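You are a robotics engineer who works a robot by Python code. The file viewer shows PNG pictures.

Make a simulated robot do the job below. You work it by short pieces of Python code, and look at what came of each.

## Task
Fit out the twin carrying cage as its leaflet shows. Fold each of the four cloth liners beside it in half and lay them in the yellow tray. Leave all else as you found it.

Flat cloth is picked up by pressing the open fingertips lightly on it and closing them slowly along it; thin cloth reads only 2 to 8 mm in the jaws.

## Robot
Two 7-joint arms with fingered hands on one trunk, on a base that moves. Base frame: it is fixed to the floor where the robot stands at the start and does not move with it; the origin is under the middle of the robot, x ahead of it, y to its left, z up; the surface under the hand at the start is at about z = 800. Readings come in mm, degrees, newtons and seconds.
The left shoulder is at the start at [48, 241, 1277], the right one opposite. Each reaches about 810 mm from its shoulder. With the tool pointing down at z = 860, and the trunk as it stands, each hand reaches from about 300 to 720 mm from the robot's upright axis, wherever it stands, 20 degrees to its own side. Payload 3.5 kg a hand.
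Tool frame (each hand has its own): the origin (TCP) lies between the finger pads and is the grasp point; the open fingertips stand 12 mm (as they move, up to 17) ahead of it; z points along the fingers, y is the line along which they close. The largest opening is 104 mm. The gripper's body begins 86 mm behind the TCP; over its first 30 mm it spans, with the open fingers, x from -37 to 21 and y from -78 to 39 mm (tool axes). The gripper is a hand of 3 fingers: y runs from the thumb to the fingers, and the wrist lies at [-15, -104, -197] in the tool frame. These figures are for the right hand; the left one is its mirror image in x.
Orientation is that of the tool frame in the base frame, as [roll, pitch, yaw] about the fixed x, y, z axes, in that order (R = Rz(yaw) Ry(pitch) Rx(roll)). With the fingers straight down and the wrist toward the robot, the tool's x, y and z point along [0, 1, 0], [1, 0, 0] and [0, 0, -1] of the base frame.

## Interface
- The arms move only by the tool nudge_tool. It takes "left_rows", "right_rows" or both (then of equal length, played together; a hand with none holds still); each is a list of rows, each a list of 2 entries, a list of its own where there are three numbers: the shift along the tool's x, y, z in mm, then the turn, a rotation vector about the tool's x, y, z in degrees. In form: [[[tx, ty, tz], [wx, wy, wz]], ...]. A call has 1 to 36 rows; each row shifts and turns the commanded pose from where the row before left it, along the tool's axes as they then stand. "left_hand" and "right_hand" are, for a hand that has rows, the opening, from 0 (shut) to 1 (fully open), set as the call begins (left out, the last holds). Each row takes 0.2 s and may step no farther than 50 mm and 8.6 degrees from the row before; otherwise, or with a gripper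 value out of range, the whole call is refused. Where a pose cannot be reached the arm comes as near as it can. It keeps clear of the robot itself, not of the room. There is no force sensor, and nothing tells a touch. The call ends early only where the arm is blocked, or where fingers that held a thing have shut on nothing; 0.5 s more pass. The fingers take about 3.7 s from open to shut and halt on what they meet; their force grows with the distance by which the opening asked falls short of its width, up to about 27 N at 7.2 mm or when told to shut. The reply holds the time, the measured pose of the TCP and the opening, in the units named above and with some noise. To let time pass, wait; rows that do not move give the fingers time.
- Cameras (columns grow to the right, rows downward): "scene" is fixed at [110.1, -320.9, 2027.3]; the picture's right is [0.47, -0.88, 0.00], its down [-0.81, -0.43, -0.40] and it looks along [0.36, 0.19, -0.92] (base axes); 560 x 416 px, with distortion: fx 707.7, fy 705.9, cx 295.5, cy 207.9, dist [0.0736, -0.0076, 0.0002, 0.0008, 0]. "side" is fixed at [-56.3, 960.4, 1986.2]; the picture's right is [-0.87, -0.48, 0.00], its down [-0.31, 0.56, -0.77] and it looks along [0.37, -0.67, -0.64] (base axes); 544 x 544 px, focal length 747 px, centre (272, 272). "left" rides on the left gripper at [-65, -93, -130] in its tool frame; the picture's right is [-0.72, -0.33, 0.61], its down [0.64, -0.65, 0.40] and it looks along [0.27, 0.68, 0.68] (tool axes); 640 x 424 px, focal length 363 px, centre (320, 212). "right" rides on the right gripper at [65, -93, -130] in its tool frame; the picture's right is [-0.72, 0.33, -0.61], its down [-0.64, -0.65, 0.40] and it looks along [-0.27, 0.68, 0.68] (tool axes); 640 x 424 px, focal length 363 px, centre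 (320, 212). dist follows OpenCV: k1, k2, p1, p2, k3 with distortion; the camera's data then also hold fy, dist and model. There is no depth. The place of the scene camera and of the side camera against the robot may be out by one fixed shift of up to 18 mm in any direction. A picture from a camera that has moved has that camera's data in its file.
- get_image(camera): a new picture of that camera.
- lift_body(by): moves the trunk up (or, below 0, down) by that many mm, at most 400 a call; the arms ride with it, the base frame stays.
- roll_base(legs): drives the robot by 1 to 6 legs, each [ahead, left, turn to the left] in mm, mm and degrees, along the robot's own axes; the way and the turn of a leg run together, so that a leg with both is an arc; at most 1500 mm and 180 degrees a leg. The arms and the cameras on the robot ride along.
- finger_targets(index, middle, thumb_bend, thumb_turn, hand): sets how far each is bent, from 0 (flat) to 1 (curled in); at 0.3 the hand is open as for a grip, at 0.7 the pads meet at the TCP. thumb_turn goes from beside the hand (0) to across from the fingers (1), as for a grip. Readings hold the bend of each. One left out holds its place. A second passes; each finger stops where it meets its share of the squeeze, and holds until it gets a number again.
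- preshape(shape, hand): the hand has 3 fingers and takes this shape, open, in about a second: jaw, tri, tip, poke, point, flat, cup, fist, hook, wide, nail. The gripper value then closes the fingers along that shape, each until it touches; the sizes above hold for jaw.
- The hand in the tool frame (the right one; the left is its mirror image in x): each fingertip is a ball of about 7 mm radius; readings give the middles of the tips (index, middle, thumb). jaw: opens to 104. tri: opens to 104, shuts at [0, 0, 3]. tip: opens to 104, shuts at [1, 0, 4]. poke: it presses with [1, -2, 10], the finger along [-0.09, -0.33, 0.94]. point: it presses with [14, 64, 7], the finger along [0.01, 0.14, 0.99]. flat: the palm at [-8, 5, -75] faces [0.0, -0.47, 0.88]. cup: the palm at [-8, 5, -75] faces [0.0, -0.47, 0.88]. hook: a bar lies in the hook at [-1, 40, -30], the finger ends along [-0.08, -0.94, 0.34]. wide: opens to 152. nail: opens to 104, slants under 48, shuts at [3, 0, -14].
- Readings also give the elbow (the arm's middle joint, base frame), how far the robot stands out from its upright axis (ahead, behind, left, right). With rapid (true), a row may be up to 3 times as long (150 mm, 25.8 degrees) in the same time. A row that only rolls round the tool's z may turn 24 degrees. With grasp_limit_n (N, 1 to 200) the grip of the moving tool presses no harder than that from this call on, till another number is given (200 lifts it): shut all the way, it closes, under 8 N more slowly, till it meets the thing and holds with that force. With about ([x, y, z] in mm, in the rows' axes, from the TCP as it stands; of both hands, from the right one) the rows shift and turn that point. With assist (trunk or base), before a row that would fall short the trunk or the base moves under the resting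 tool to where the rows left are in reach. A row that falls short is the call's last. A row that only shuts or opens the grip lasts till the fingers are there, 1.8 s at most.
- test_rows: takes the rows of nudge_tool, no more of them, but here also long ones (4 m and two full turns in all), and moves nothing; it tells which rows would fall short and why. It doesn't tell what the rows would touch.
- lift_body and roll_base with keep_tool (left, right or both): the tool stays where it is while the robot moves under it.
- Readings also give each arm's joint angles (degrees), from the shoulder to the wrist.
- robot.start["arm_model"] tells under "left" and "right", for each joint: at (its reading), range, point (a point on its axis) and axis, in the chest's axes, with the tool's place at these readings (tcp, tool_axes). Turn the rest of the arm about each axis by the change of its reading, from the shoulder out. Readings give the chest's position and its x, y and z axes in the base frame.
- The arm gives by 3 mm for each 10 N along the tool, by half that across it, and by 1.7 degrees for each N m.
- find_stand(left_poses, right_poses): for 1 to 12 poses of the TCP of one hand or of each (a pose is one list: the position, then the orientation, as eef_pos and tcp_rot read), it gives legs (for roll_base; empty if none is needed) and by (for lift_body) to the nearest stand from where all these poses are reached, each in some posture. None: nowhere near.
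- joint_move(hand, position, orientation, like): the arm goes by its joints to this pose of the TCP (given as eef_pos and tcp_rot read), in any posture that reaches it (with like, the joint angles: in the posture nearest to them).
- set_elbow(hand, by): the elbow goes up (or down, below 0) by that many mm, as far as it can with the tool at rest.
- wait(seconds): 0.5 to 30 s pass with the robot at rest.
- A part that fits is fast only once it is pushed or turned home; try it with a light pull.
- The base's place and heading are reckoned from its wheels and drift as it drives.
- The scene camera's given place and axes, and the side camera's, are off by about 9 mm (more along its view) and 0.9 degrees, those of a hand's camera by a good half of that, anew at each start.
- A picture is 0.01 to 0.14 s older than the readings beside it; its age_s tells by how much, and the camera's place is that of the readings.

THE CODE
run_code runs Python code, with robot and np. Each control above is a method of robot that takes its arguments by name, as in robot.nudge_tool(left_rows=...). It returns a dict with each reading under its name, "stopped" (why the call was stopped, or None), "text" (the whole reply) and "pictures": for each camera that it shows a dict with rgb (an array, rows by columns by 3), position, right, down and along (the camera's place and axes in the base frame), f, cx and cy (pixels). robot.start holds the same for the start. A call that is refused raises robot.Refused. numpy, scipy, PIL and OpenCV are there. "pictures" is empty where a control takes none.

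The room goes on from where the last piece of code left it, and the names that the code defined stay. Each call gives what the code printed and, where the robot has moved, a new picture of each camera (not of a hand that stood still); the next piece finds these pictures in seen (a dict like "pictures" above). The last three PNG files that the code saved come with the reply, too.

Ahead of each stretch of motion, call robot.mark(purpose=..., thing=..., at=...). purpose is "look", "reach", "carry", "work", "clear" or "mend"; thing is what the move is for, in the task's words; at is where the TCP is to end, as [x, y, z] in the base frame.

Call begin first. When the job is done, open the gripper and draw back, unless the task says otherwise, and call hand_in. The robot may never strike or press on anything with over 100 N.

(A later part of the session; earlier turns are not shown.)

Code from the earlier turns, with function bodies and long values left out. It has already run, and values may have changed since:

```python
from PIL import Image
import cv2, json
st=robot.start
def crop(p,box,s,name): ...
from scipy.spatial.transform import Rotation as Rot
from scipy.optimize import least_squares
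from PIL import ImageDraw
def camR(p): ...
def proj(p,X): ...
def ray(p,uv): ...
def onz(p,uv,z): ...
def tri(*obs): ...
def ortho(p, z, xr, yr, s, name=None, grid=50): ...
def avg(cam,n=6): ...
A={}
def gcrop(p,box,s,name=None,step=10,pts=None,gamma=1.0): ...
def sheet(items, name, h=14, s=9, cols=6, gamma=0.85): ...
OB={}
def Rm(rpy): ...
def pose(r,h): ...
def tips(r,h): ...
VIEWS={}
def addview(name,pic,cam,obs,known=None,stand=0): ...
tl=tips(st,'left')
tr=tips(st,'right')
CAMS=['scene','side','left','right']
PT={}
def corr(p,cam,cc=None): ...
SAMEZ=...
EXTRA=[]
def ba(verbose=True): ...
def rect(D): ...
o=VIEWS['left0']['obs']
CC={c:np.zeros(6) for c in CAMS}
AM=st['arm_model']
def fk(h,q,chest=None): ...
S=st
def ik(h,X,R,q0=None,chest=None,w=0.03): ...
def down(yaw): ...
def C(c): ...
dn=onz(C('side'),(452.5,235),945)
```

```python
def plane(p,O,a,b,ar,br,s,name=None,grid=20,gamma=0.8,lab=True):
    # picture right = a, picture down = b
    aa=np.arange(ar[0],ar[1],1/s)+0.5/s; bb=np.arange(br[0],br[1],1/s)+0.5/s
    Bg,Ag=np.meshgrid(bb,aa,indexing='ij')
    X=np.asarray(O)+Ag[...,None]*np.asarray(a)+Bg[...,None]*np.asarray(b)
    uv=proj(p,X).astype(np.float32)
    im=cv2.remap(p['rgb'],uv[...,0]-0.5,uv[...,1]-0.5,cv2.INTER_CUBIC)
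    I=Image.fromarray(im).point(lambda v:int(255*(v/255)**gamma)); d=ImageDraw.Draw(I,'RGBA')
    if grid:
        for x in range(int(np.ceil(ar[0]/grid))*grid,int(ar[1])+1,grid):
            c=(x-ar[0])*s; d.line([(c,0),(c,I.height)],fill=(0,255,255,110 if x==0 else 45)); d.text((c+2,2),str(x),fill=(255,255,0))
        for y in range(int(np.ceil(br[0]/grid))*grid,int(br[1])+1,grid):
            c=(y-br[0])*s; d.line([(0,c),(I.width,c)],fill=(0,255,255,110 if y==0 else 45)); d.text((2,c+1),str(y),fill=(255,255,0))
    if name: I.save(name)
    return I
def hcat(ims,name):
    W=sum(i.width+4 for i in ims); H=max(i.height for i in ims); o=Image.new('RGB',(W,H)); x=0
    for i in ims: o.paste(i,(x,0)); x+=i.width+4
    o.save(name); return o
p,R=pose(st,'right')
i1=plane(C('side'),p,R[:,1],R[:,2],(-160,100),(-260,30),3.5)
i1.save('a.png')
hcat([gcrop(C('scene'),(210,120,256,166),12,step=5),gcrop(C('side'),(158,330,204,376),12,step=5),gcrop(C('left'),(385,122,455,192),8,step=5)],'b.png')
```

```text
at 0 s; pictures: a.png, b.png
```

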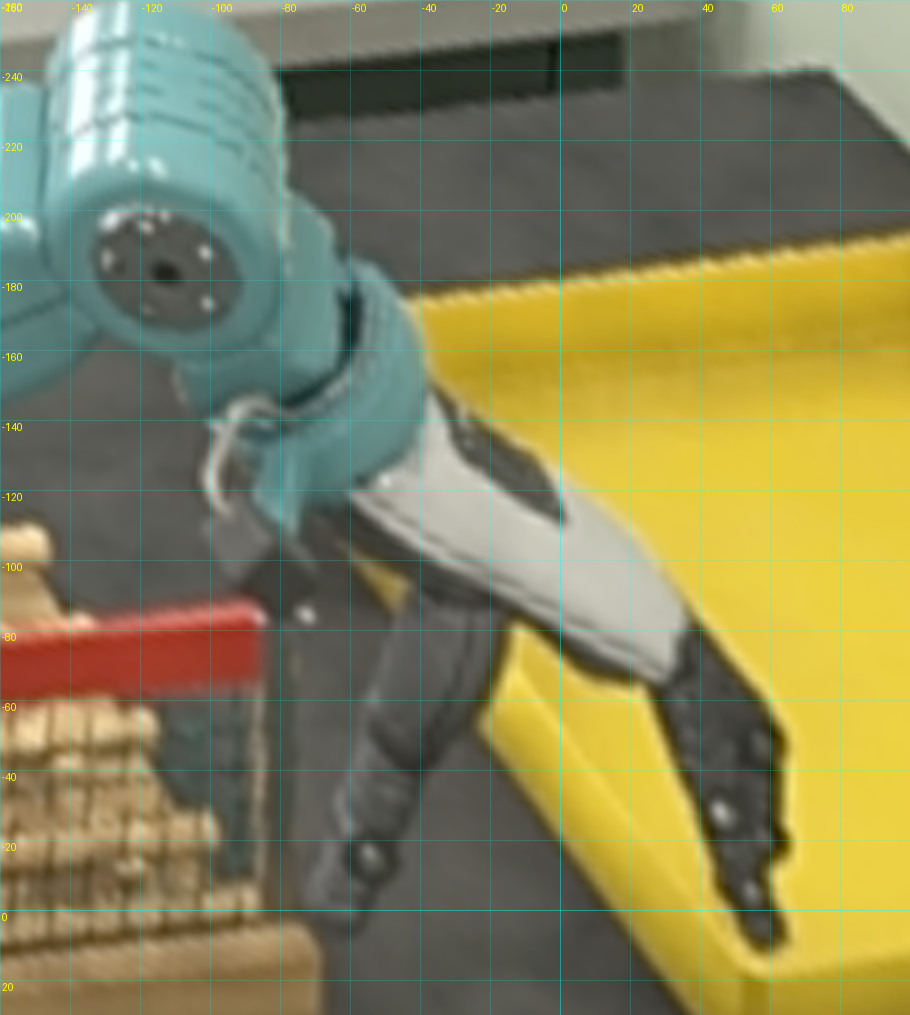

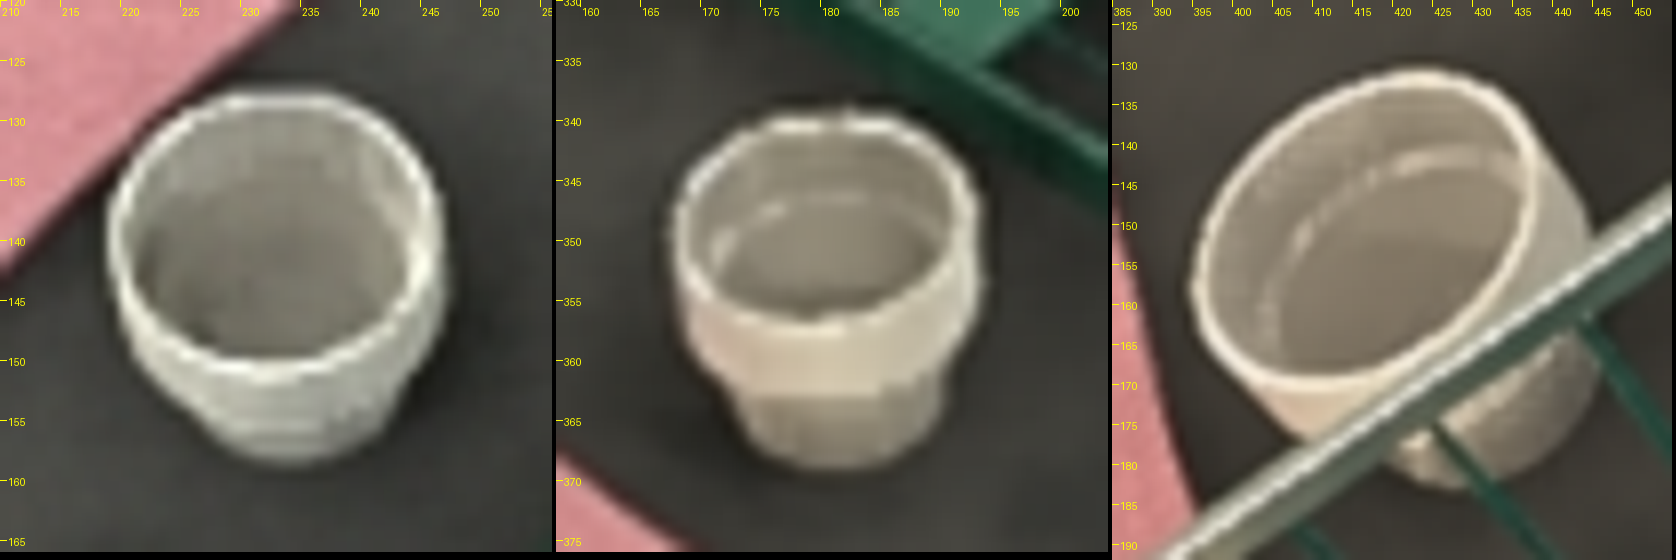

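```python
def overlay(p,box,s,polys,name=None,gamma=0.8,step=0):
    im=gcrop(p,box,s,None,step=step,gamma=gamma); d=ImageDraw.Draw(im,'RGBA')
    for pl in polys:
        uv=(proj(p,np.array(pl,float))-box[:2])*s
        if len(uv)==1: x,y=uv[0]; d.ellipse([x-2,y-2,x+2,y+2],fill=(255,0,255,255))
        else: d.line([tuple(x) for x in uv],fill=(255,0,255,200),width=1)
    if name: im.save(name)
    return im
def circ(c,r,z=None):
    t=np.linspace(0,2*np.pi,41); return np.c_[c[0]+r*np.cos(t),c[1]+r*np.sin(t),np.full(41,c[2] if z is None else z)]
cupL,e=tri((C('scene'),(232.8,139.7)),(C('side'),(180.4,348.8)),(C('left'),(416.5,150.6))); print(cupL,e)
pl=[circ(cupL,26),circ(cupL,26,cupL[2]-18),circ(cupL,19,807)]
hcat([overlay(C('scene'),(210,120,256,166),12,pl),overlay(C('side'),(158,330,204,376),12,pl),overlay(C('left'),(385,122,455,192),8,pl)],'a.png')
cupR=onz(C('side'),(396.6,278.3),cupL[2]); print(cupR)
U=(PT['cFL']-PT['cNL']+PT['cFR']-PT['cNR']); U[2]=0; U/=np.linalg.norm(U); V=np.array([-U[1],U[0],0]); Z=np.array([0,0,1.])
CG=np.mean([PT[k] for k in ['cFL','cNL','cNR','cFR']],0); CG[2]=0
def cg(X): X=np.asarray(X)-CG; return np.round([X@U,X@V,X[2]],1)
# bracket corners: inner (front) top corners and floor front edge
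def T(*o):
    X,e=tri(*[(C(c),uv) for c,uv in o]); print(cg(X),e)
T(('left',(400+503/4,770/4)),('scene',(90+622/5,130+352/5)))
T(('left',(400+572/4,728/4)),('scene',(90+647/5,130+367/5)))
T(('left',(400+527/4,620/4)),('scene',(90+622/5,130+291/5)))
T(('left',(400+416/4,692/4)),('scene',(90+622/5,130+291/5)))
T(('left',(400+668/4,396/4)),('scene',(90+744/5,130+327/5)))
T(('left',(400+765/4,491/4)),('scene',(90+742/5,130+388/5)))
T(('left',(400+850/4,440/4)),('scene',(90+768/5,130+405/5)))
T(('right',(262/4,515/4)),('scene',(90+1081/5,130+632/5)))
T(('right',(338/4,591/4)),('scene',(90+1109/5,130+648/5)))
T(('right',(335/4,380/4)),('scene',(90+1085/5,130+574/5)))
T(('right',(458/4,495/4)),('scene',(90+1141/5,130+607/5)))
T(('right',(178/4,22/4)),('scene',(90+1003/5,130+486/5)))
hcat([plane(C('right'),PT['rFR'],-V,-U,(-45,45),(-45,45),7,grid=10),plane(C('left'),PT['rFL'],-V,-U,(-45,45),(-45,45),7,grid=10)],'b.png')
def chest_at(dx=0,dy=0,dz=0,yaw=0):
    Rz=Rot.from_euler('z',yaw,degrees=True).as_matrix()
    return {'chest position':Rz@np.array(st['chest position'])+[dx,dy,dz],'chest axes':np.array(st['chest axes'])@Rz.T}
def margin(h,X,R,ch):
    rg=np.array(AM[h]['range']); best=None
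    q,e=ik(h,np.array(X,float),R,q0=[35,30,-10,90,30,-80,0],chest=ch,w=0.02)
    return q,e,np.min(np.minimum(q-rg[:,0],rg[:,1]-q))
for dy,dz in [(0,0),(0,100),(-150,0),(-150,100),(-150,60)]:
    ch=chest_at(0,dy,dz); print('stand',dy,dz)
    for X,yaw in [((336,-449,935),173),((336,-449,1100),173),((418,-49,1100),174),((418,-49,935),174),((300,-630,840),170),((430,40,875),174),((335,-355,840),84),((354,-194,1020),84),((650,-160,865),80)]:
        q,e,m=margin('right',X,down(yaw),ch); print('  ',X,yaw,np.round(q),round(e,1),round(m))
```

```text
[646.07111606  86.30781772 848.32206456] [array([-0.1, -0.1]), array([-0.1, -0.1]), array([0.5, 0.3])]
[ 330.69288347 -344.69865632  848.32206456]
[ 85.2 105.3 868. ] [array([1.1, 0.5]), array([ 0. , -0.5])]
[ 83.   92.  873.3] [array([0.2, 0. ]), array([-0., -0.])]
[ 81.6  95.2 924.3] [array([-6.7, -2.9]), array([-0.2,  2.7])]
[ 96.7 110.4 892.4] [array([0.8, 0.3]), array([-0. , -0.3])]
[ 97.4  54.4 926.1] [array([0.2, 0. ]), array([-0., -0.])]
[ 85.6  49.  903.3] [array([0.3, 0.1]), array([-0. , -0.1])]
[ 83.7  36.5 906.4] [array([-0.7, -0.4]), array([-0.1,  0.3])]
[ 83.1 -93.2 876.1] [array([0.8, 0.1]), array([-0.3,  0.1])]
[  87.7 -103.2  864.8] [array([-1.4, -0.3]), array([ 0.4, -0. ])]
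[ 96.8 -87.  894. ] [array([-1.4, -0.4]), array([ 0.4, -0. ])]
[  97.3 -109.6  893.4] [array([-1.5, -0.6]), array([0.4, 0. ])]
[ 97.8 -53.5 926.7] [array([-2.5, -0.6]), array([ 0.5, -0.2])]
stand 0 0
   (336, -449, 935) 173 [   8.   42.   24.   90.   78. -112.  -87.] 0.0 3
   (336, -449, 1100) 173 [  15.   65.   20.   97.  105. -112.  -67.] 0.0 3
   (418, -49, 1100) 174 [  52.   12.  -27.  109.   67. -108.  -22.] 0.0 7
   (418, -49, 935) 174 [ 33.  16. -33. 102.  56. -88. -39.] 0.0 27
   (300, -630, 840) 170 [  41.   54.   10.   12.   58.  -97. -142.] 12.8 10
   (430, 40, 875) 174 [ 34.   3. -40.  84.  46. -78. -43.] 0.0 26
   (335, -355, 840) 84 [-21.  18.  15. 124.  20. -65.   4.] 0.0 20
   (354, -194, 1020) 84 [  43.   43.  -48.  141.   33. -112.   70.] 24.5 3
   (650, -160, 865) 80 [ 48.   1. -24.  51.  -2. -60.  32.] 0.0 24
stand 0 100
   (336, -449, 935) 173 [   7.   40.   15.   76.   74.  -99. -101.] 0.0 16
   (336, -449, 1100) 173 [   8.   51.   23.   95.   89. -112.  -78.] 0.0 3
   (418, -49, 1100) 174 [ 39.  15. -31. 107.  60. -96. -32.] 0.0 19
   (418, -49, 935) 174 [ 27.  14. -34.  89.  53. -76. -52.] 0.0 37
   (300, -630, 840) 170 [  32.   48.   11.   11.   62.  -81. -146.] 41.6 9
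   (430, 40, 875) 174 [ 31.  -2. -37.  64.  45. -64. -58.] 0.0 21
   (335, -355, 840) 84 [-19.  17.   8. 104.  17. -45.   4.] 0.0 40
   (354, -194, 1020) 84 [ -4.  17. -19. 138.  -6. -93.  30.] 0.0 6
   (650, -160, 865) 80 [ 57.  -5. -32.  11.  -3. -29.  43.] 9.5 9
stand -150 0
   (336, -449, 935) 173 [  4.  39.   8. 114.  78. -99. -63.] 0.0 16
   (336, -449, 1100) 173 [  26.   47.    9.  121.   98. -112.  -38.] 0.0 3
   (418, -49, 1100) 174 [  57.   -9.  -37.   92.   51. -101.  -18.] 0.0 14
   (418, -49, 935) 174 [ 40.  -5. -43.  85.  43. -83. -32.] 0.0 18
   (300, -630, 840) 170 [  -0.   40.   25.   78.   74. -101. -103.] 0.0 14
   (430, 40, 875) 174 [ 45. -20. -46.  53.  39. -65. -40.] 0.0 3
   (335, -355, 840) 84 [-16.  14. -15. 129.  -9. -72.  28.] 0.0 15
   (354, -194, 1020) 84 [  78.   20.  -90.  133.   40. -112.  110.] 0.1 3
   (650, -160, 865) 80 [ 66. -20. -38.  12.  -5. -46.  54.] 5.1 3
stand -150 100
   (336, -449, 935) 173 [  0.  36.  -0. 101.  72. -86. -76.] 0.0 29
   (336, -449, 1100) 173 [  11.   39.   11.  119.   83. -107.  -53.] 0.0 8
   (418, -49, 1100) 174 [ 46.  -6. -42.  90.  46. -90. -26.] 0.0 17
   (418, -49, 935) 174 [ 34.  -6. -43.  71.  41. -69. -44.] 0.0 17
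   (300, -630, 840) 170 [   8.   37.   14.   53.   70.  -89. -119.] 0.0 26
   (430, 40, 875) 174 [ 55. -20. -89.  28.  88. -34. -50.] 9.8 3
   (335, -355, 840) 84 [-18.   6. -11. 108. -13. -51.  24.] 0.0 29
   (354, -194, 1020) 84 [   9.    2.  -46.  125.  -25. -101.   43.] 0.0 14
   (650, -160, 865) 80 [ 56. -17. -45.  11. -11. -32.  65.] 41.4 6
stand -150 60
   (336, -449, 935) 173 [  1.  38.   3. 107.  74. -91. -71.] 0.0 24
   (336, -449, 1100) 173 [  17.   40.   12.  121.   88. -112.  -47.] 0.0 3
   (418, -49, 1100) 174 [ 50.  -7. -40.  92.  48. -95. -23.] 0.0 16
   (418, -49, 935) 174 [ 36.  -5. -44.  78.  41. -75. -39.] 0.0 18
   (300, -630, 840) 170 [   3.   39.   18.   65.   72.  -94. -112.] 0.0 21
   (430, 40, 875) 174 [ 50. -20. -62.  35.  59. -48. -45.] 0.2 3
   (335, -355, 840) 84 [-18.  10. -13. 117. -12. -59.  26.] 0.0 27
   (354, -194, 1020) 84 [  14.    1.  -47.  129.  -24. -110.   41.] 0.0 5
   (650, -160, 865) 80 [ 60. -18. -40.  11. -10. -37.  60.] 24.7 5
at 0 s; pictures: a.png, b.png
```

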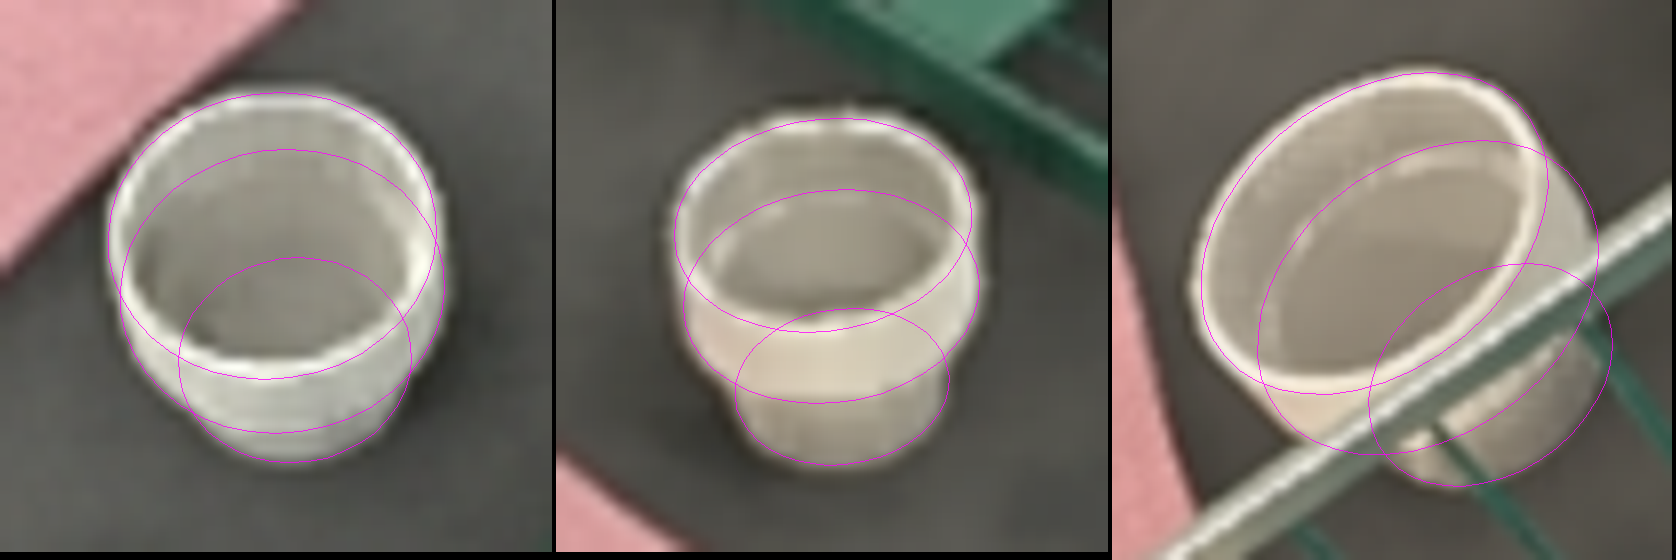

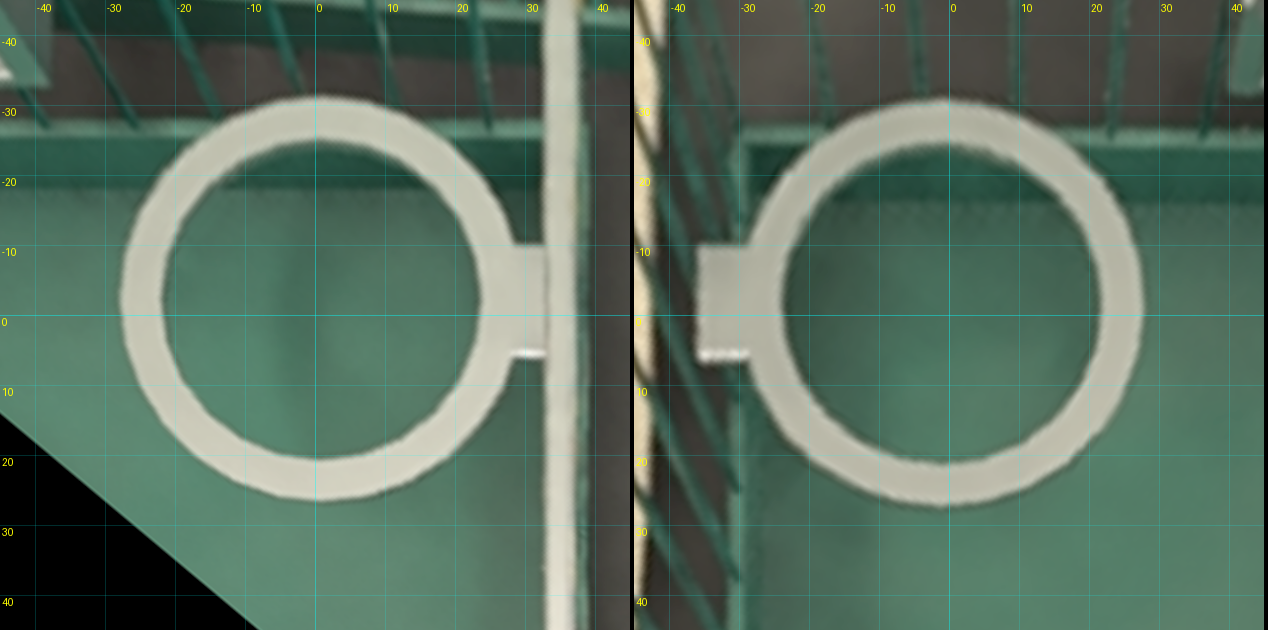

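```python
S=st
CMD={h:pose(st,h) for h in ('left','right')}
LOG=[]
def upd(r,reset=()):
    global S
    S=r; LOG.append(r)
    for h in reset: CMD[h]=pose(r,h)
    return r
def dense(start,wps,v,w,blend):
    p0,R0=start
    K=[np.r_[p0,0,0,0]]; vl=[]
    for wp in wps:
        K.append(np.r_[np.asarray(wp[0],float),np.degrees(Rot.from_matrix(wp[1]@R0.T).as_rotvec())]); vl.append(wp[2] if len(wp)>2 else v)
    K=np.array(K); n=len(K)-1
    L=[max(np.linalg.norm(K[i+1,:3]-K[i,:3]),np.linalg.norm(K[i+1,3:]-K[i,3:])*2,1e-6) for i in range(n)]
    bl=blend if hasattr(blend,'__len__') else [blend]*(n-1)
    pts=[K[0]]; vv=[]
    for i in range(n):
        b=min(bl[i],L[i]/2 if i>0 else L[i]*0.7,L[i+1]/2 if i<n-2 else L[i+1]*0.7) if i<n-1 else 0
        e=K[i+1]+(K[i]-K[i+1])*b/L[i]; a=pts[-1]
        for t in np.linspace(0,1,41)[1:]: pts.append(a+(e-a)*t); vv.append(vl[i])
        if b>0:
            g=K[i+1]+(K[i+2]-K[i+1])*b/L[i+1]
            for t in np.linspace(0,1,21)[1:]: pts.append((1-t)**2*e+2*t*(1-t)*K[i+1]+t*t*g); vv.append(vl[i]*(1-t)+vl[i+1]*t)
    pts=np.array(pts); vv=np.array(vv); d=np.diff(pts,axis=0)
    dp=np.linalg.norm(d[:,:3],axis=1); da=np.linalg.norm(d[:,3:],axis=1)
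    ds=np.maximum(np.maximum(dp,da*v/w),1e-9)
    vm=np.minimum(v,vv*ds/np.maximum(dp,1e-9))
    sp=np.r_[0,np.minimum(vm[:-1],vm[1:]),0]; acc=22.
    for i in range(len(ds)): sp[i+1]=min(sp[i+1],np.sqrt(sp[i]**2+2*acc*ds[i]))
    for i in range(len(ds)-1,-1,-1): sp[i]=min(sp[i],np.sqrt(sp[i+1]**2+2*acc*ds[i]))
    T=np.r_[0,np.cumsum(2*ds/np.maximum(sp[:-1]+sp[1:],1e-6))]
    return pts,T,R0
def sample(dn,N):
    pts,T,R0=dn; ts=np.linspace(0,T[-1],N+1)[1:]
    Q=np.stack([np.interp(ts,T,pts[:,k]) for k in range(6)],1)
    return [(q[:3],Rot.from_rotvec(np.radians(q[3:])).as_matrix()@R0) for q in Q]
def torows(start,ps):
    p,R=start; rows=[]
    for p2,R2 in ps:
        rows.append([[float(x) for x in R.T@(p2-p)],[float(x) for x in np.degrees(Rot.from_matrix(R.T@R2).as_rotvec())]]); p,R=p2,R2
    return rows
def show(r=None):
    r=r or S
    print('t',r['time'],'stopped',r['stopped'],'base',r['robot x, y, heading'],'chest',r['chest position'])
    for h in('left','right'):
        p,R=pose(r,h); print(' ',h,p,r[h+'_tcp_rot'],'w',r[h+'_width'],'err',np.round(p-CMD[h][0],1),round(np.degrees(Rot.from_matrix(R@CMD[h][1].T).magnitude()),1),'q',np.round(r[h+'_joint angles']))
def play(PS,hands={},test=False,**kw):
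    N=max(len(v) for v in PS.values())
    for h in PS: PS[h]=list(PS[h])+[PS[h][-1] if len(PS[h]) else CMD[h]]*(N-len(PS[h]))
    if test:
        a={h+'_rows':torows(CMD[h],PS[h][::int(np.ceil(N/35))]+[PS[h][-1]]) for h in PS}
        r=robot.test_rows(**a); print(N,'rows:',r['text']); return r
    for i in range(0,N,36):
        a={h+'_rows':torows(CMD[h],PS[h][i:i+36]) for h in PS}
        for h,o in hands.items():
            if o is not None and i==0: a[h+'_hand']=float(np.clip(o/104.,0,1))
        r=upd(robot.nudge_tool(**a,**kw))
        for h in PS: CMD[h]=PS[h][min(i+36,N)-1]
        if r['stopped']:
            print('STOPPED',r['text']); show()
            for h in PS: CMD[h]=pose(r,h)
            raise RuntimeError('stopped: %s'%r['stopped'])
    return r
def go(left=None,right=None,lw=None,rw=None,v=45,w=8,blend=40,test=False,minrows=1,hold=0,pre=0,quiet=False,**kw):
    W={h:x for h,x in(('left',left),('right',right)) if x is not None}
    D={h:dense(CMD[h],x if len(x) else [CMD[h]],v,w,blend) for h,x in W.items()}
    N=max(minrows,int(np.ceil(max(d[1][-1] for d in D.values()))))
    PS={h:[CMD[h]]*pre+sample(d,N) for h,d in D.items()}
    for h in PS: PS[h]+=[PS[h][-1]]*hold
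    r=play(PS,{'left':lw,'right':rw},test=test,**kw)
    if not test and not quiet: show()
    return r
def mark(purpose,thing,at): robot.mark(purpose=purpose,thing=thing,at=[float(x) for x in at])
dvc=(PT['dvF']+dn)/2
mark('reach','divider',[dvc[0],dvc[1],935])
r=upd(robot.lift_body(by=90),('left','right')); show()
go(right=[((dvc[0],dvc[1],1000),down(173))],test=True)
```

```text
t 1.7 stopped None base [1.0, 2.4, 0.4] chest [12.8, -0.0, 1368.8]
  left [ 447.   159.7 1122.8] [-179.9, 0.0, 90.0] w 103.7 err [0. 0. 0.] 0.0 q [  43.   32.  -42.  125.   27. -103.   52.]
  right [ 449.6 -299.2 1066.5] [-179.9, 0.0, 90.0] w 103.7 err [0. 0. 0.] 0.0 q [ 15.  35.  -8. 121.  28. -89.  23.]
13 rows: every row is in reach
right fingertips at the last pose, as now bent (base frame): [[337.0, -390.0, 998.0], [354.0, -392.0, 998.0], [329.0, -507.0, 1000.0]]
at 2 s; pictures: scene, right, left, side
```

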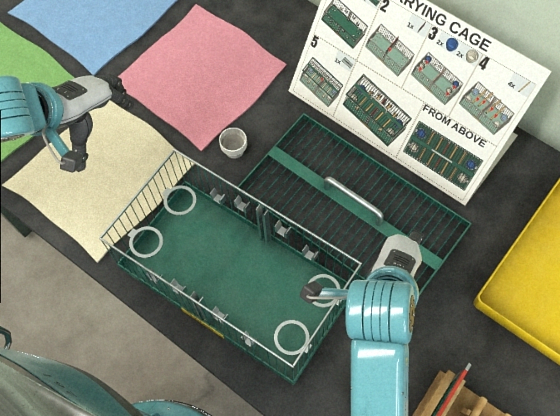

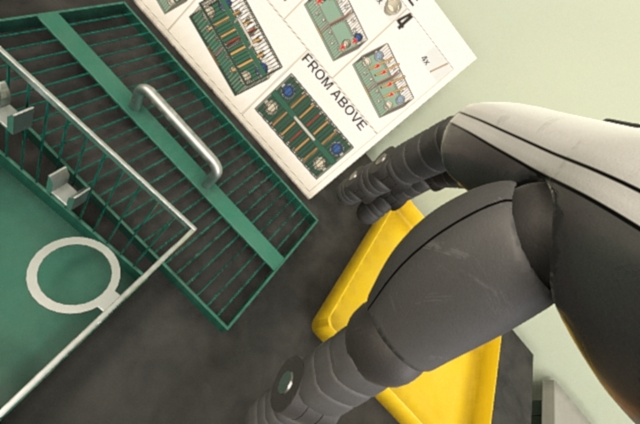

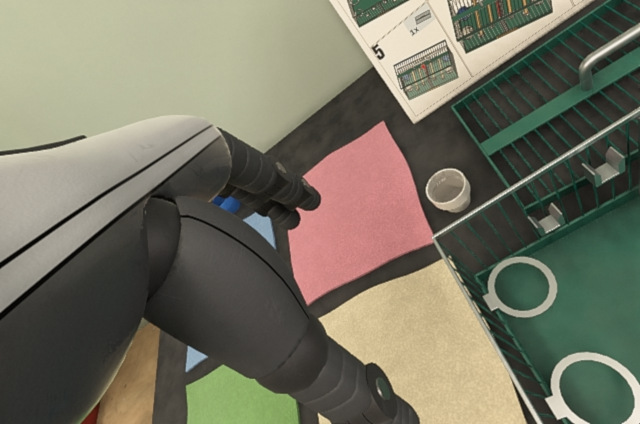

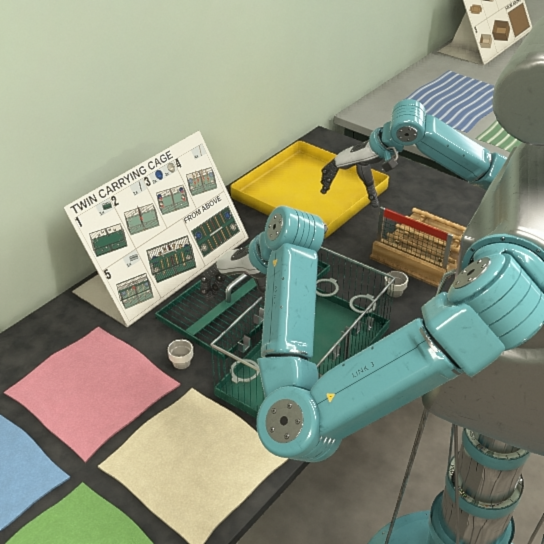

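```python
B={c:avg(c,4)[0] for c in CAMS}; SB=S
print(onz(corr(B['left'],'left'),(228,203),825))
gcrop(B['left'],(190,170,310,250),10,'a.png')
go(right=[((dvc[0],dvc[1],1000),down(173))],rw=50)
D1={c:avg(c,4)[0] for c in ['right','scene','side']}; SD1=S
```

```text
[1012.61280943  465.20022877  825.        ]
t 4.8 stopped None base [1.0, 2.4, 0.4] chest [12.3, -0.0, 1368.9]
  left [ 446.5  159.5 1123.8] [180.0, 0.0, 90.0] w 103.7 err [-0.5 -0.2  1. ] 0.1 q [  43.   32.  -42.  125.   27. -103.   52.]
  right [ 335.5 -449.1 1001.9] [-180.0, 0.1, 173.2] w 49.0 err [-0.3 -0.4  1.9] 0.2 q [  3.  58.   3.  84.  95. -90. -90.]
at 5 s; pictures: scene, right, side, a.png
```

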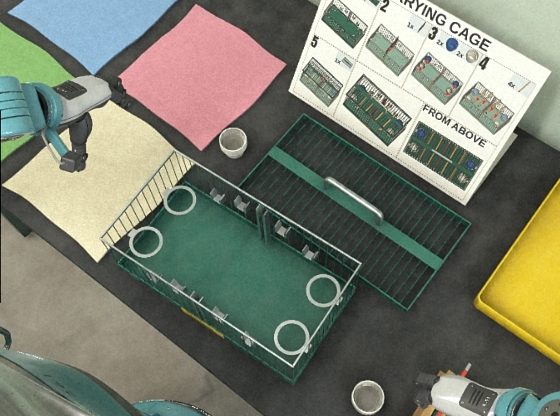

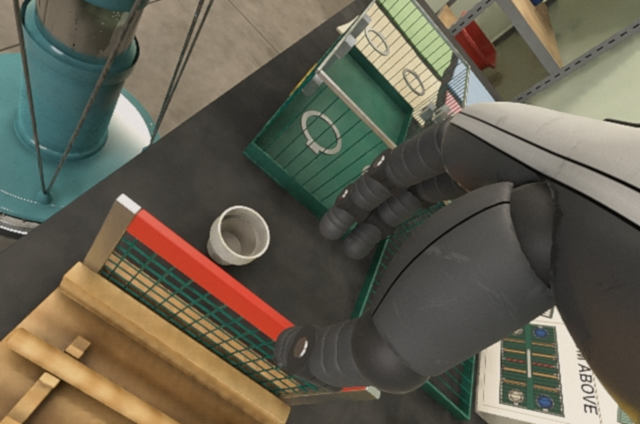

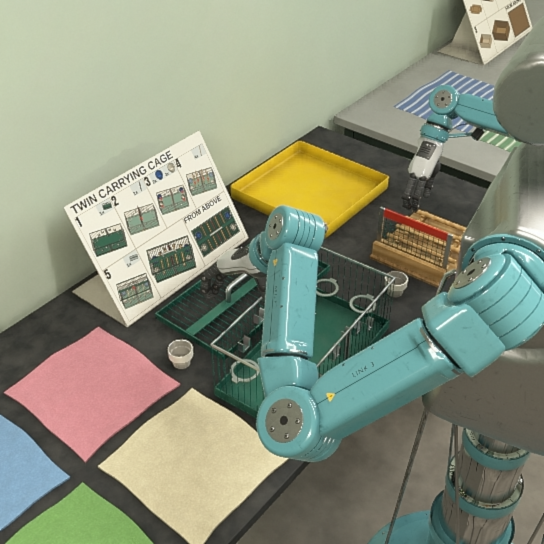

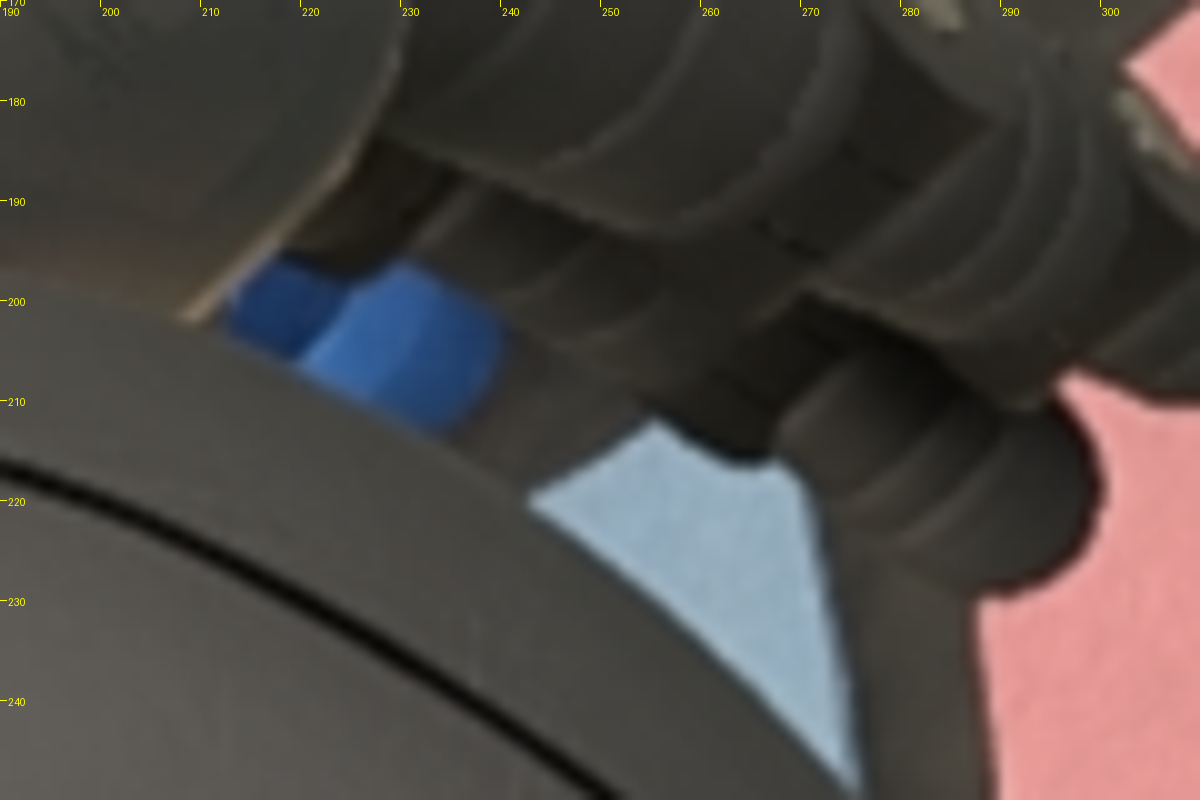

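```python
def bigsheet(views,names,name,**kw):
    items=[]
    for vn,(p,cam) in views.items():
        q=corr(p,cam)
        for k in names:
            uv=proj(q,PT[k])
            if 2<uv[0]<p['rgb'].shape[1]-2 and 2<uv[1]<p['rgb'].shape[0]-2: items.append((p,uv,vn+':'+k))
    sheet(items,name,**kw); return items
gcrop(D1['right'],(0,0,640,424),2.4,'a.png',step=20)
_=bigsheet({'Br':(B['right'],'right'),'Bl':(B['left'],'left'),'Dr':(D1['right'],'right')},[k for k in PT if k[0]!='r'],'b.png')
gcrop(D1['right'],(400,0,640,130),6,'c.png',step=20)
```

```text
at 5 s; pictures: a.png, b.png, c.png
```

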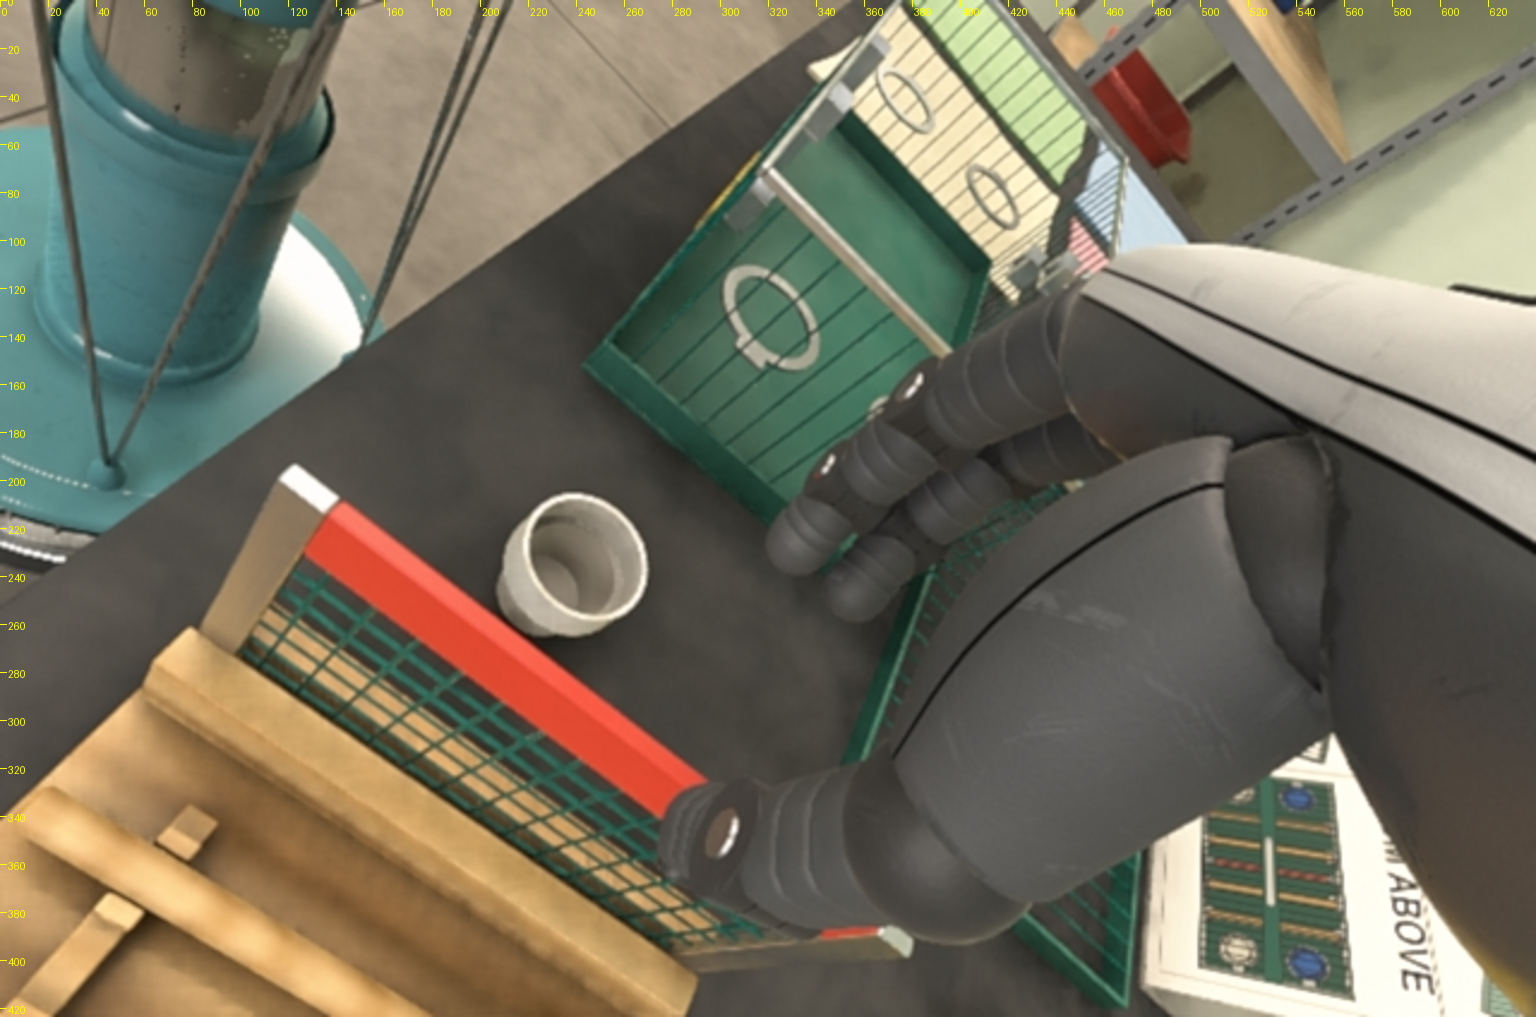

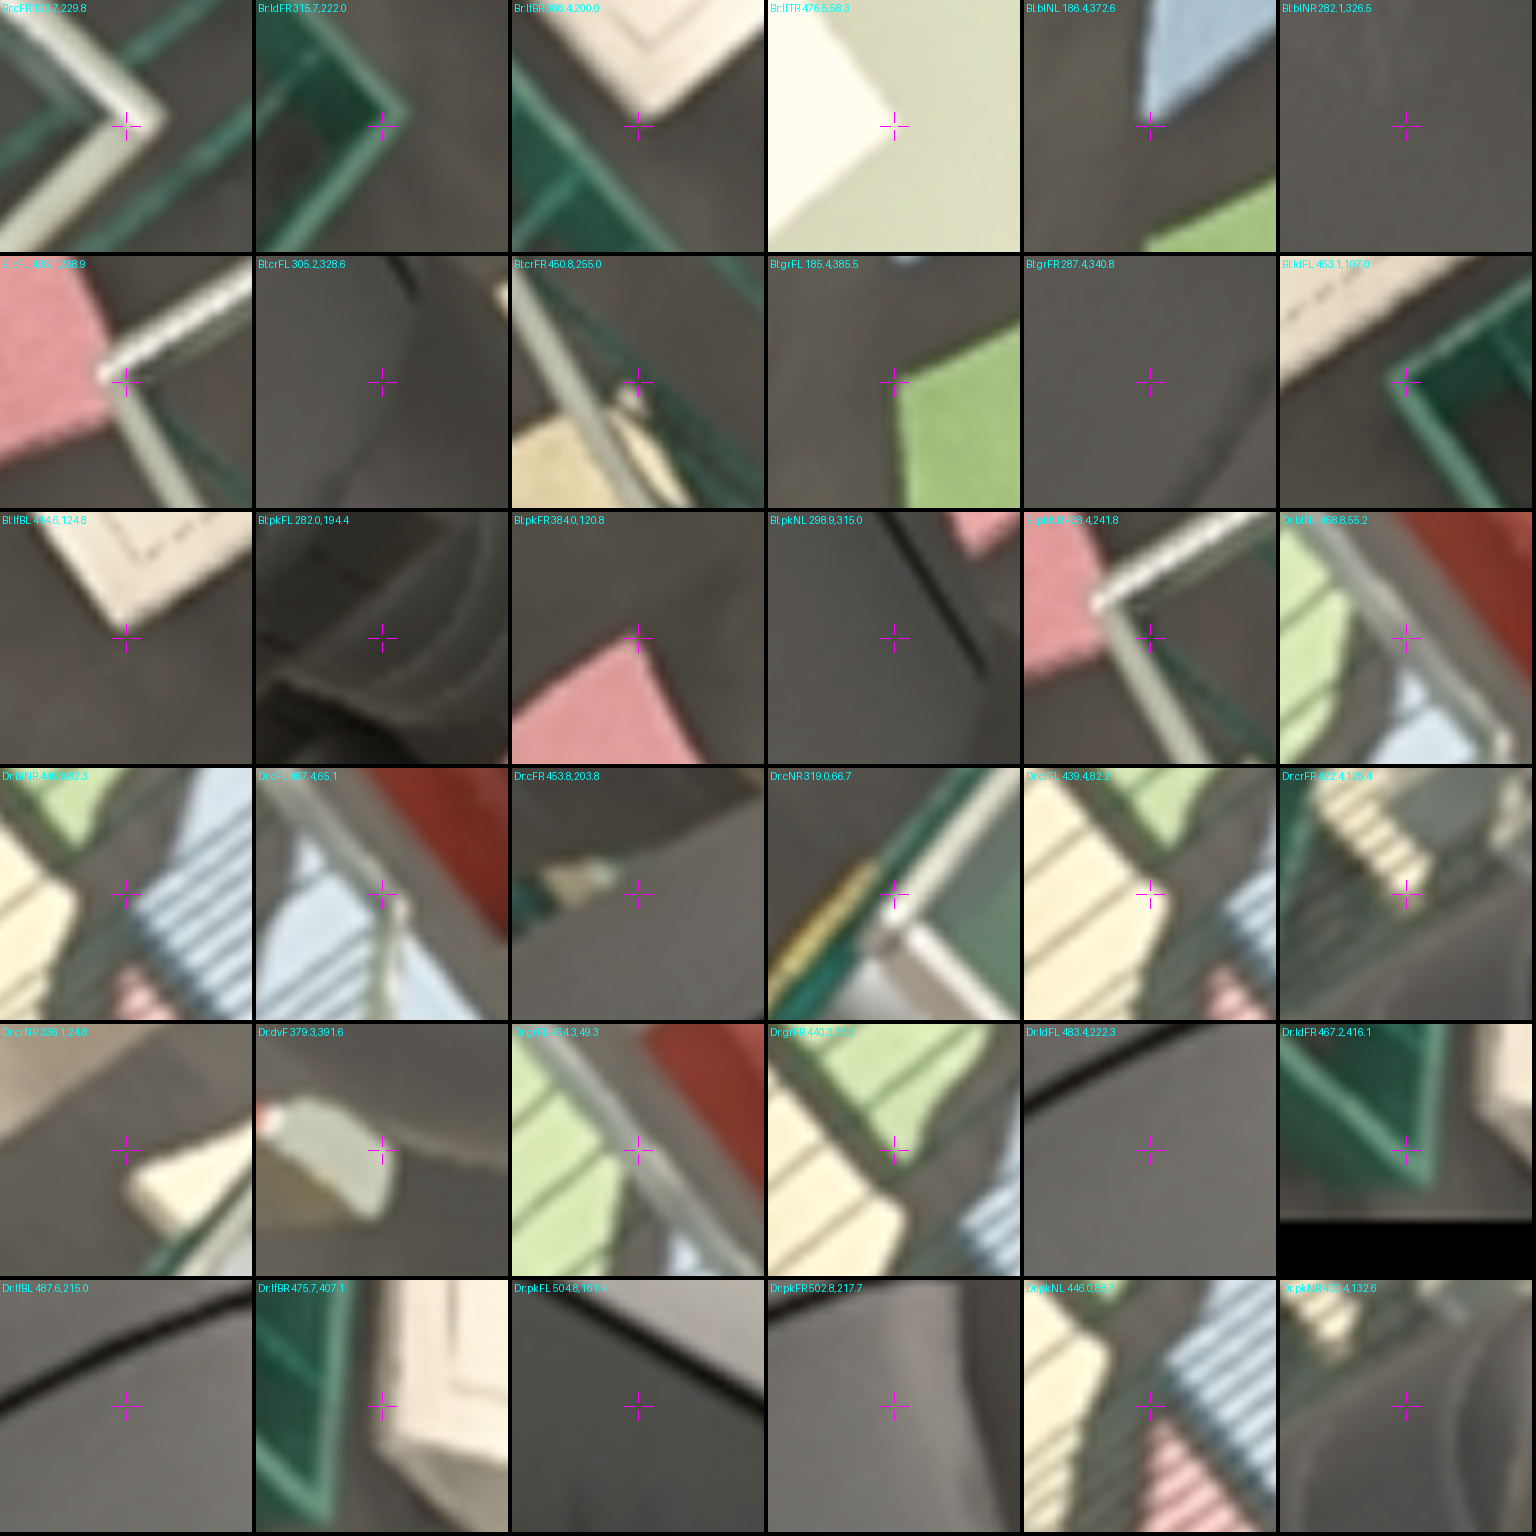

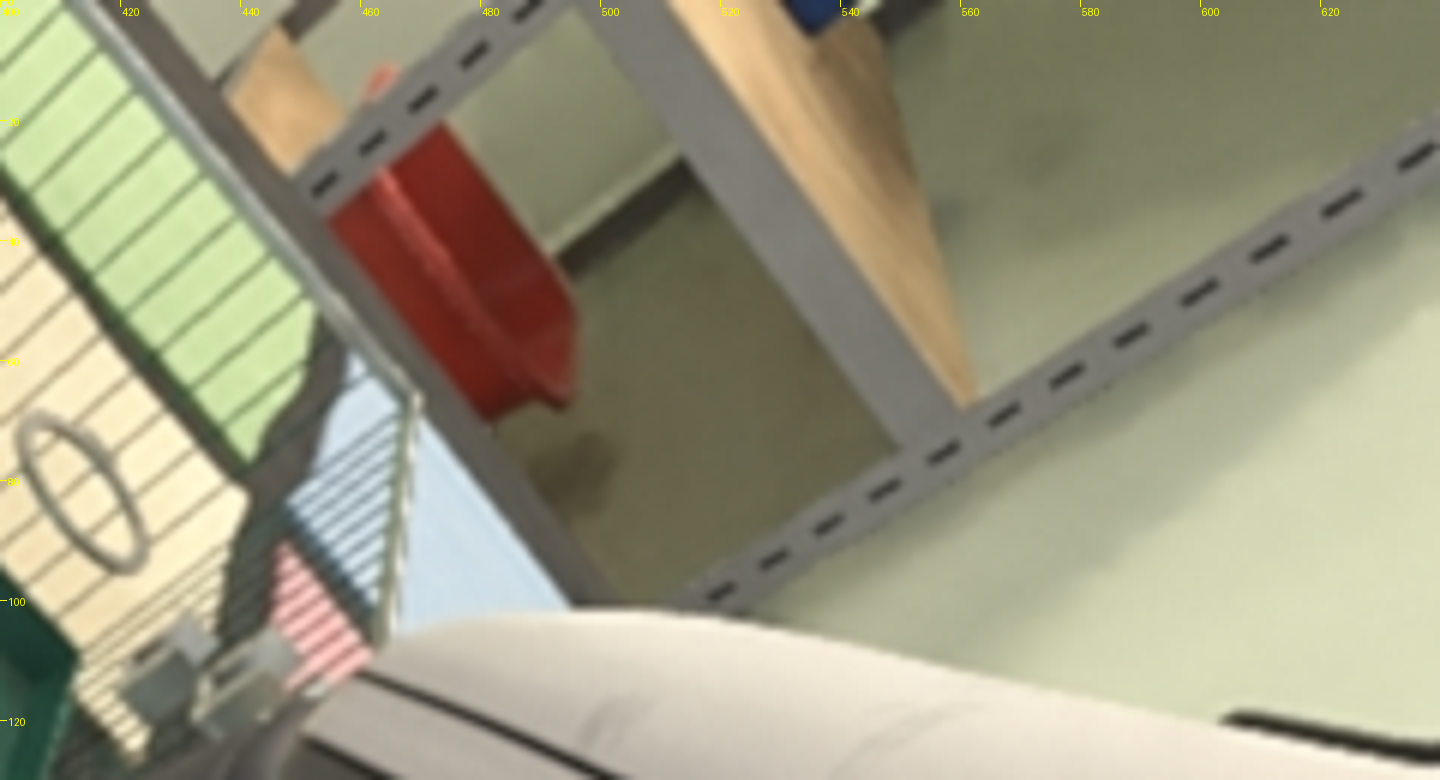

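```python
from scipy.ndimage import map_coordinates, gaussian_filter
def gray(p): return p['rgb'].astype(float).mean(2)
def fitcirc(q,c,r,mode,span=5,img=None):
    # mode 'ridge': bright band centre; 'up'/'down': edge going outward
    g=gray(q) if img is None else img; c=np.array(c,float)
    for it in range(3):
        t=np.linspace(0,2*np.pi,72,endpoint=False); rr=np.linspace(r-span,r+span,41)
        X=np.stack([c[0]+np.cos(t)[:,None]*rr,c[1]+np.sin(t)[:,None]*rr,np.full((72,41),c[2])],-1)
        uv=proj(q,X); val=map_coordinates(g,[uv[...,1]-0.5,uv[...,0]-0.5],order=3,mode='nearest')
        ok=((uv[...,0]>1)&(uv[...,0]<g.shape[1]-1)&(uv[...,1]>1)&(uv[...,1]<g.shape[0]-1)).all(1)
        if mode=='ridge': sc=gaussian_filter(val,(0,2))
        else: sc=np.gradient(gaussian_filter(val,(0,1.5)),axis=1)*(1 if mode=='up' else -1)
        k=sc.argmax(1); ok&=(k>0)&(k<40); e=rr[k]
        s=least_squares(lambda x:(x[0]*np.cos(t)+x[1]*np.sin(t)+x[2]-e)[ok],[0,0,r],loss='cauchy',f_scale=0.4)
        c[:2]+=s.x[:2]; span=max(3,span*0.7)
    return c,s.x[2],int((np.abs(s.fun)<0.7).sum())
def offs(p,cam,d):
    q=corr(p,cam); return {k:tuple(proj(q,PT[k])+np.array(o)/9.) for k,o in d.items()}
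addview('Br',B['right'],'right',offs(B['right'],'right',{'cFR':(12,-5),'ldFR':(15,-14),'lfBR':(7,2),'lfTR':(0,2)}))
addview('Bl',B['left'],'left',offs(B['left'],'left',{'blNL':(-4,2),'cFL':(-9,-3),'grFL':(2,-4),'ldFL':(-9,-3),'lfBL':(0,-3),'pkFR':(-3,-8)}))
addview('Dr',D1['right'],'right',offs(D1['right'],'right',{'cNR':(-2,34),'cFL':(16,11),'crFL':(20,6),'blNR':(5,10),'grFR':(11,17),'crNR':(0,28),'dvF':(3,35),'ldFR':(16,25),'pkNL':(10,12)}))
addview('Dsc',D1['scene'],'scene',{}); addview('Dsi',D1['side'],'side',{})
trD=tips(SD1,'right')
VIEWS['Dr']['known']=[(trD[0],(331.3,227.0),2),(trD[1],(356.0,247.0),2)]
print(proj(corr(D1['right'],'right'),trD))
PT['cupL']=cupL; PT['cupR']=cupR; SAMEZ.append(['cupL','cupR'])
def autocirc(vn,k):
    v=VIEWS[vn]; q=corr(v['pic'],v['cam'])
    if k[0]=='r':
        c1,r1,n1=fitcirc(q,PT[k],29,'down'); c2,r2,n2=fitcirc(q,PT[k],23,'up'); c=(c1+c2)/2; print(vn,k,np.round(c1-PT[k],1)[:2],np.round(c2-PT[k],1)[:2],round(r1,1),round(r2,1),n1,n2)
    else:
        c,r1,n1=fitcirc(q,PT[k],25,'ridge',6); print(vn,k,np.round(c-PT[k],1)[:2],round(r1,1),n1)
    v['obs'][k]=tuple(proj(q,c))
for vn,ks in {'scene0':['rFL','rNL','rFR','rNR','cupL'],'Dsc':['cupR'],'Dsi':['cupL','cupR','rNL','rFR'],'left0':['rFL','rNL','cupL'],'Bl':['rFL','rNL','cupL'],'right0':['rFR'],'Br':['rFR'],'Dr':['rNR','cupR']}.items():
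    for k in ks: autocirc(vn,k)
VIEWS['Dr']['obs']['dvN']=(287/2.4,471/2.4); VIEWS['side0']['obs']['dvN']=(452.5,235.0); SAMEZ.append(['dvF','dvN'])
ba()
```

```text
[[333.31255877 224.60217085]
 [356.43422883 246.19533311]
 [297.60302153 344.63879953]]
scene0 rFL [0.8 0. ] [ 0.7 -0.2] 29.0 23.0 61 71
scene0 rNL [0.3 0. ] [ 0.2 -0.1] 29.1 23.0 67 72
scene0 rFR [ 0.8 -0.2] [ 0.7 -0.3] 29.0 23.1 60 72
scene0 rNR [ 0.2 -0.1] [ 0.1 -0.2] 29.0 23.1 65 72
scene0 cupL [ 0.1 -0.1] 24.8 68
Dsc cupR [ 0.8 -0.5] 24.8 72
Dsi cupL [-0.4  0.6] 25.2 58
Dsi cupR [-0.2  0.6] 25.0 51
Dsi rNL [5.2 1.8] [-1.2 -0.8] 30.3 23.4 28 26
Dsi rFR [0.  0.4] [-0.4 -0.2] 29.6 22.6 41 64
left0 rFL [1.8 0.9] [1.7 0.9] 28.8 22.9 68 72
left0 rNL [2.1 1.1] [2.1 1. ] 28.7 22.9 38 58
left0 cupL [0.8 0.6] 24.8 72
Bl rFL [3.  1.6] [2.9 1.5] 29.0 22.9 69 72
Bl rNL [2.9 1.8] [3.  1.8] 28.9 22.9 38 52
Bl cupL [2.4 1.2] 24.9 72
right0 rFR [ 2.2 -1.2] [ 2.1 -1.1] 28.7 22.8 67 72
Br rFR [ 3.1 -1.3] [ 3.  -1.2] 28.8 22.9 67 72
Dr rNR [ 2.2 -3.9] [ 2.2 -4.1] 29.0 22.8 64 66
Dr cupR [ 2.9 -3.9] 24.8 72
scene0 rms 0.20 {}
   known [-0.4 -0.5]
side0 rms 0.35 {'dvF': (1.5, -0.0)}
   known [0.5 0.9]
left0 rms 0.26 {}
   known [-0.6 -0.2]
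   known [ 1.3 -0.2]
right0 rms 0.18 {}
   known [-0.7  0.9]
   known [-1.3  0.4]
Br rms 0.33 {}
Bl rms 0.28 {}
Dr rms 0.40 {}
   known [ 1.2 -2.1]
   known [-0.3 -0.5]
Dsc rms 0.05 {}
Dsi rms 0.25 {}
scene [13.48  0.84 -0.88  0.24 -0.15  0.3 ] [3.54 3.57 2.07 0.17 0.17 0.12]
side [ 5.19  1.72  1.63 -0.17 -0.15  0.3 ] [5.21 4.58 3.95 0.15 0.17 0.12]
left [-4.25 -2.29  3.29 -0.26 -0.07 -0.35] [1.02 0.91 1.7  0.16 0.17 0.18]
right [-3.63  2.5   6.15 -0.13 -0.41  0.41] [0.66 0.67 0.98 0.11 0.1  0.13]
blNL [716.8 677.6 806.8] [3.7 4.7 1.6]
blNR [666.1 427.3 806.7] [2.3 1.7 1.6]
cFL [537.6 128.6 949.6] [1.3 0.9 1.1]
cFR [ 498.1 -246.4  949.8] [0.7 0.5 1. ]
cNL [342.3 149.2 949.6] [1.3 1.1 1.1]
cNR [ 302.6 -225.7  949.4] [0.7 0.8 1. ]
crFL [636.  385.8 807.1] [2.1 1.7 1.6]
crFR [589.  139.3 806.8] [1.6 1.2 1.6]
crNR [330.  191.  806.7] [1.6 1.6 1.6]
cupL [650.1  87.1 844.5] [1.6 1.  1.3]
cupR [ 334.  -346.2  844.4] [0.7 0.8 1.3]
dvF [ 432.1 -460.5  943.8] [0.9 0.6 1.2]
dvN [ 243.1 -435.3  944.1] [0.7 0.9 1.3]
grFL [694.1 682.  806.8] [3.6 4.7 1.6]
grFR [638.6 425.1 806.6] [2.2 1.7 1.6]
ldFL [778.4   0.4 816.4] [1.8 1.1 1.6]
ldFR [ 710.  -381.4  816.5] [1.2 0.9 1.6]
lfBL [818.1  56.6 803.2] [2.1 1.2 2. ]
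lfBR [ 744.3 -358.9  804.8] [1.8 1.1 2.1]
lfTR [ 892.2 -384.9 1067.3] [1.6 1.2 1.2]
pkFL [921.7 335.7 806.7] [2.7 1.8 1.6]
pkFR [874.4  88.5 806.8] [2.2 1.3 1.6]
pkNL [663.2 389.  806.8] [2.2 1.7 1.6]
pkNR [615.7 141.8 806.8] [1.7 1.3 1.5]
rFL [484.4  98.2 875.9] [1.3 1.  1.3]
rFR [ 451.9 -204.6  875.9] [0.8 0.6 1.2]
rNL [388.9 108.6 875.9] [1.3 1.1 1.2]
rNR [ 356.3 -194.6  875.9] [0.8 0.9 1.2]
at 5 s; pictures: none, as the robot has not moved
```

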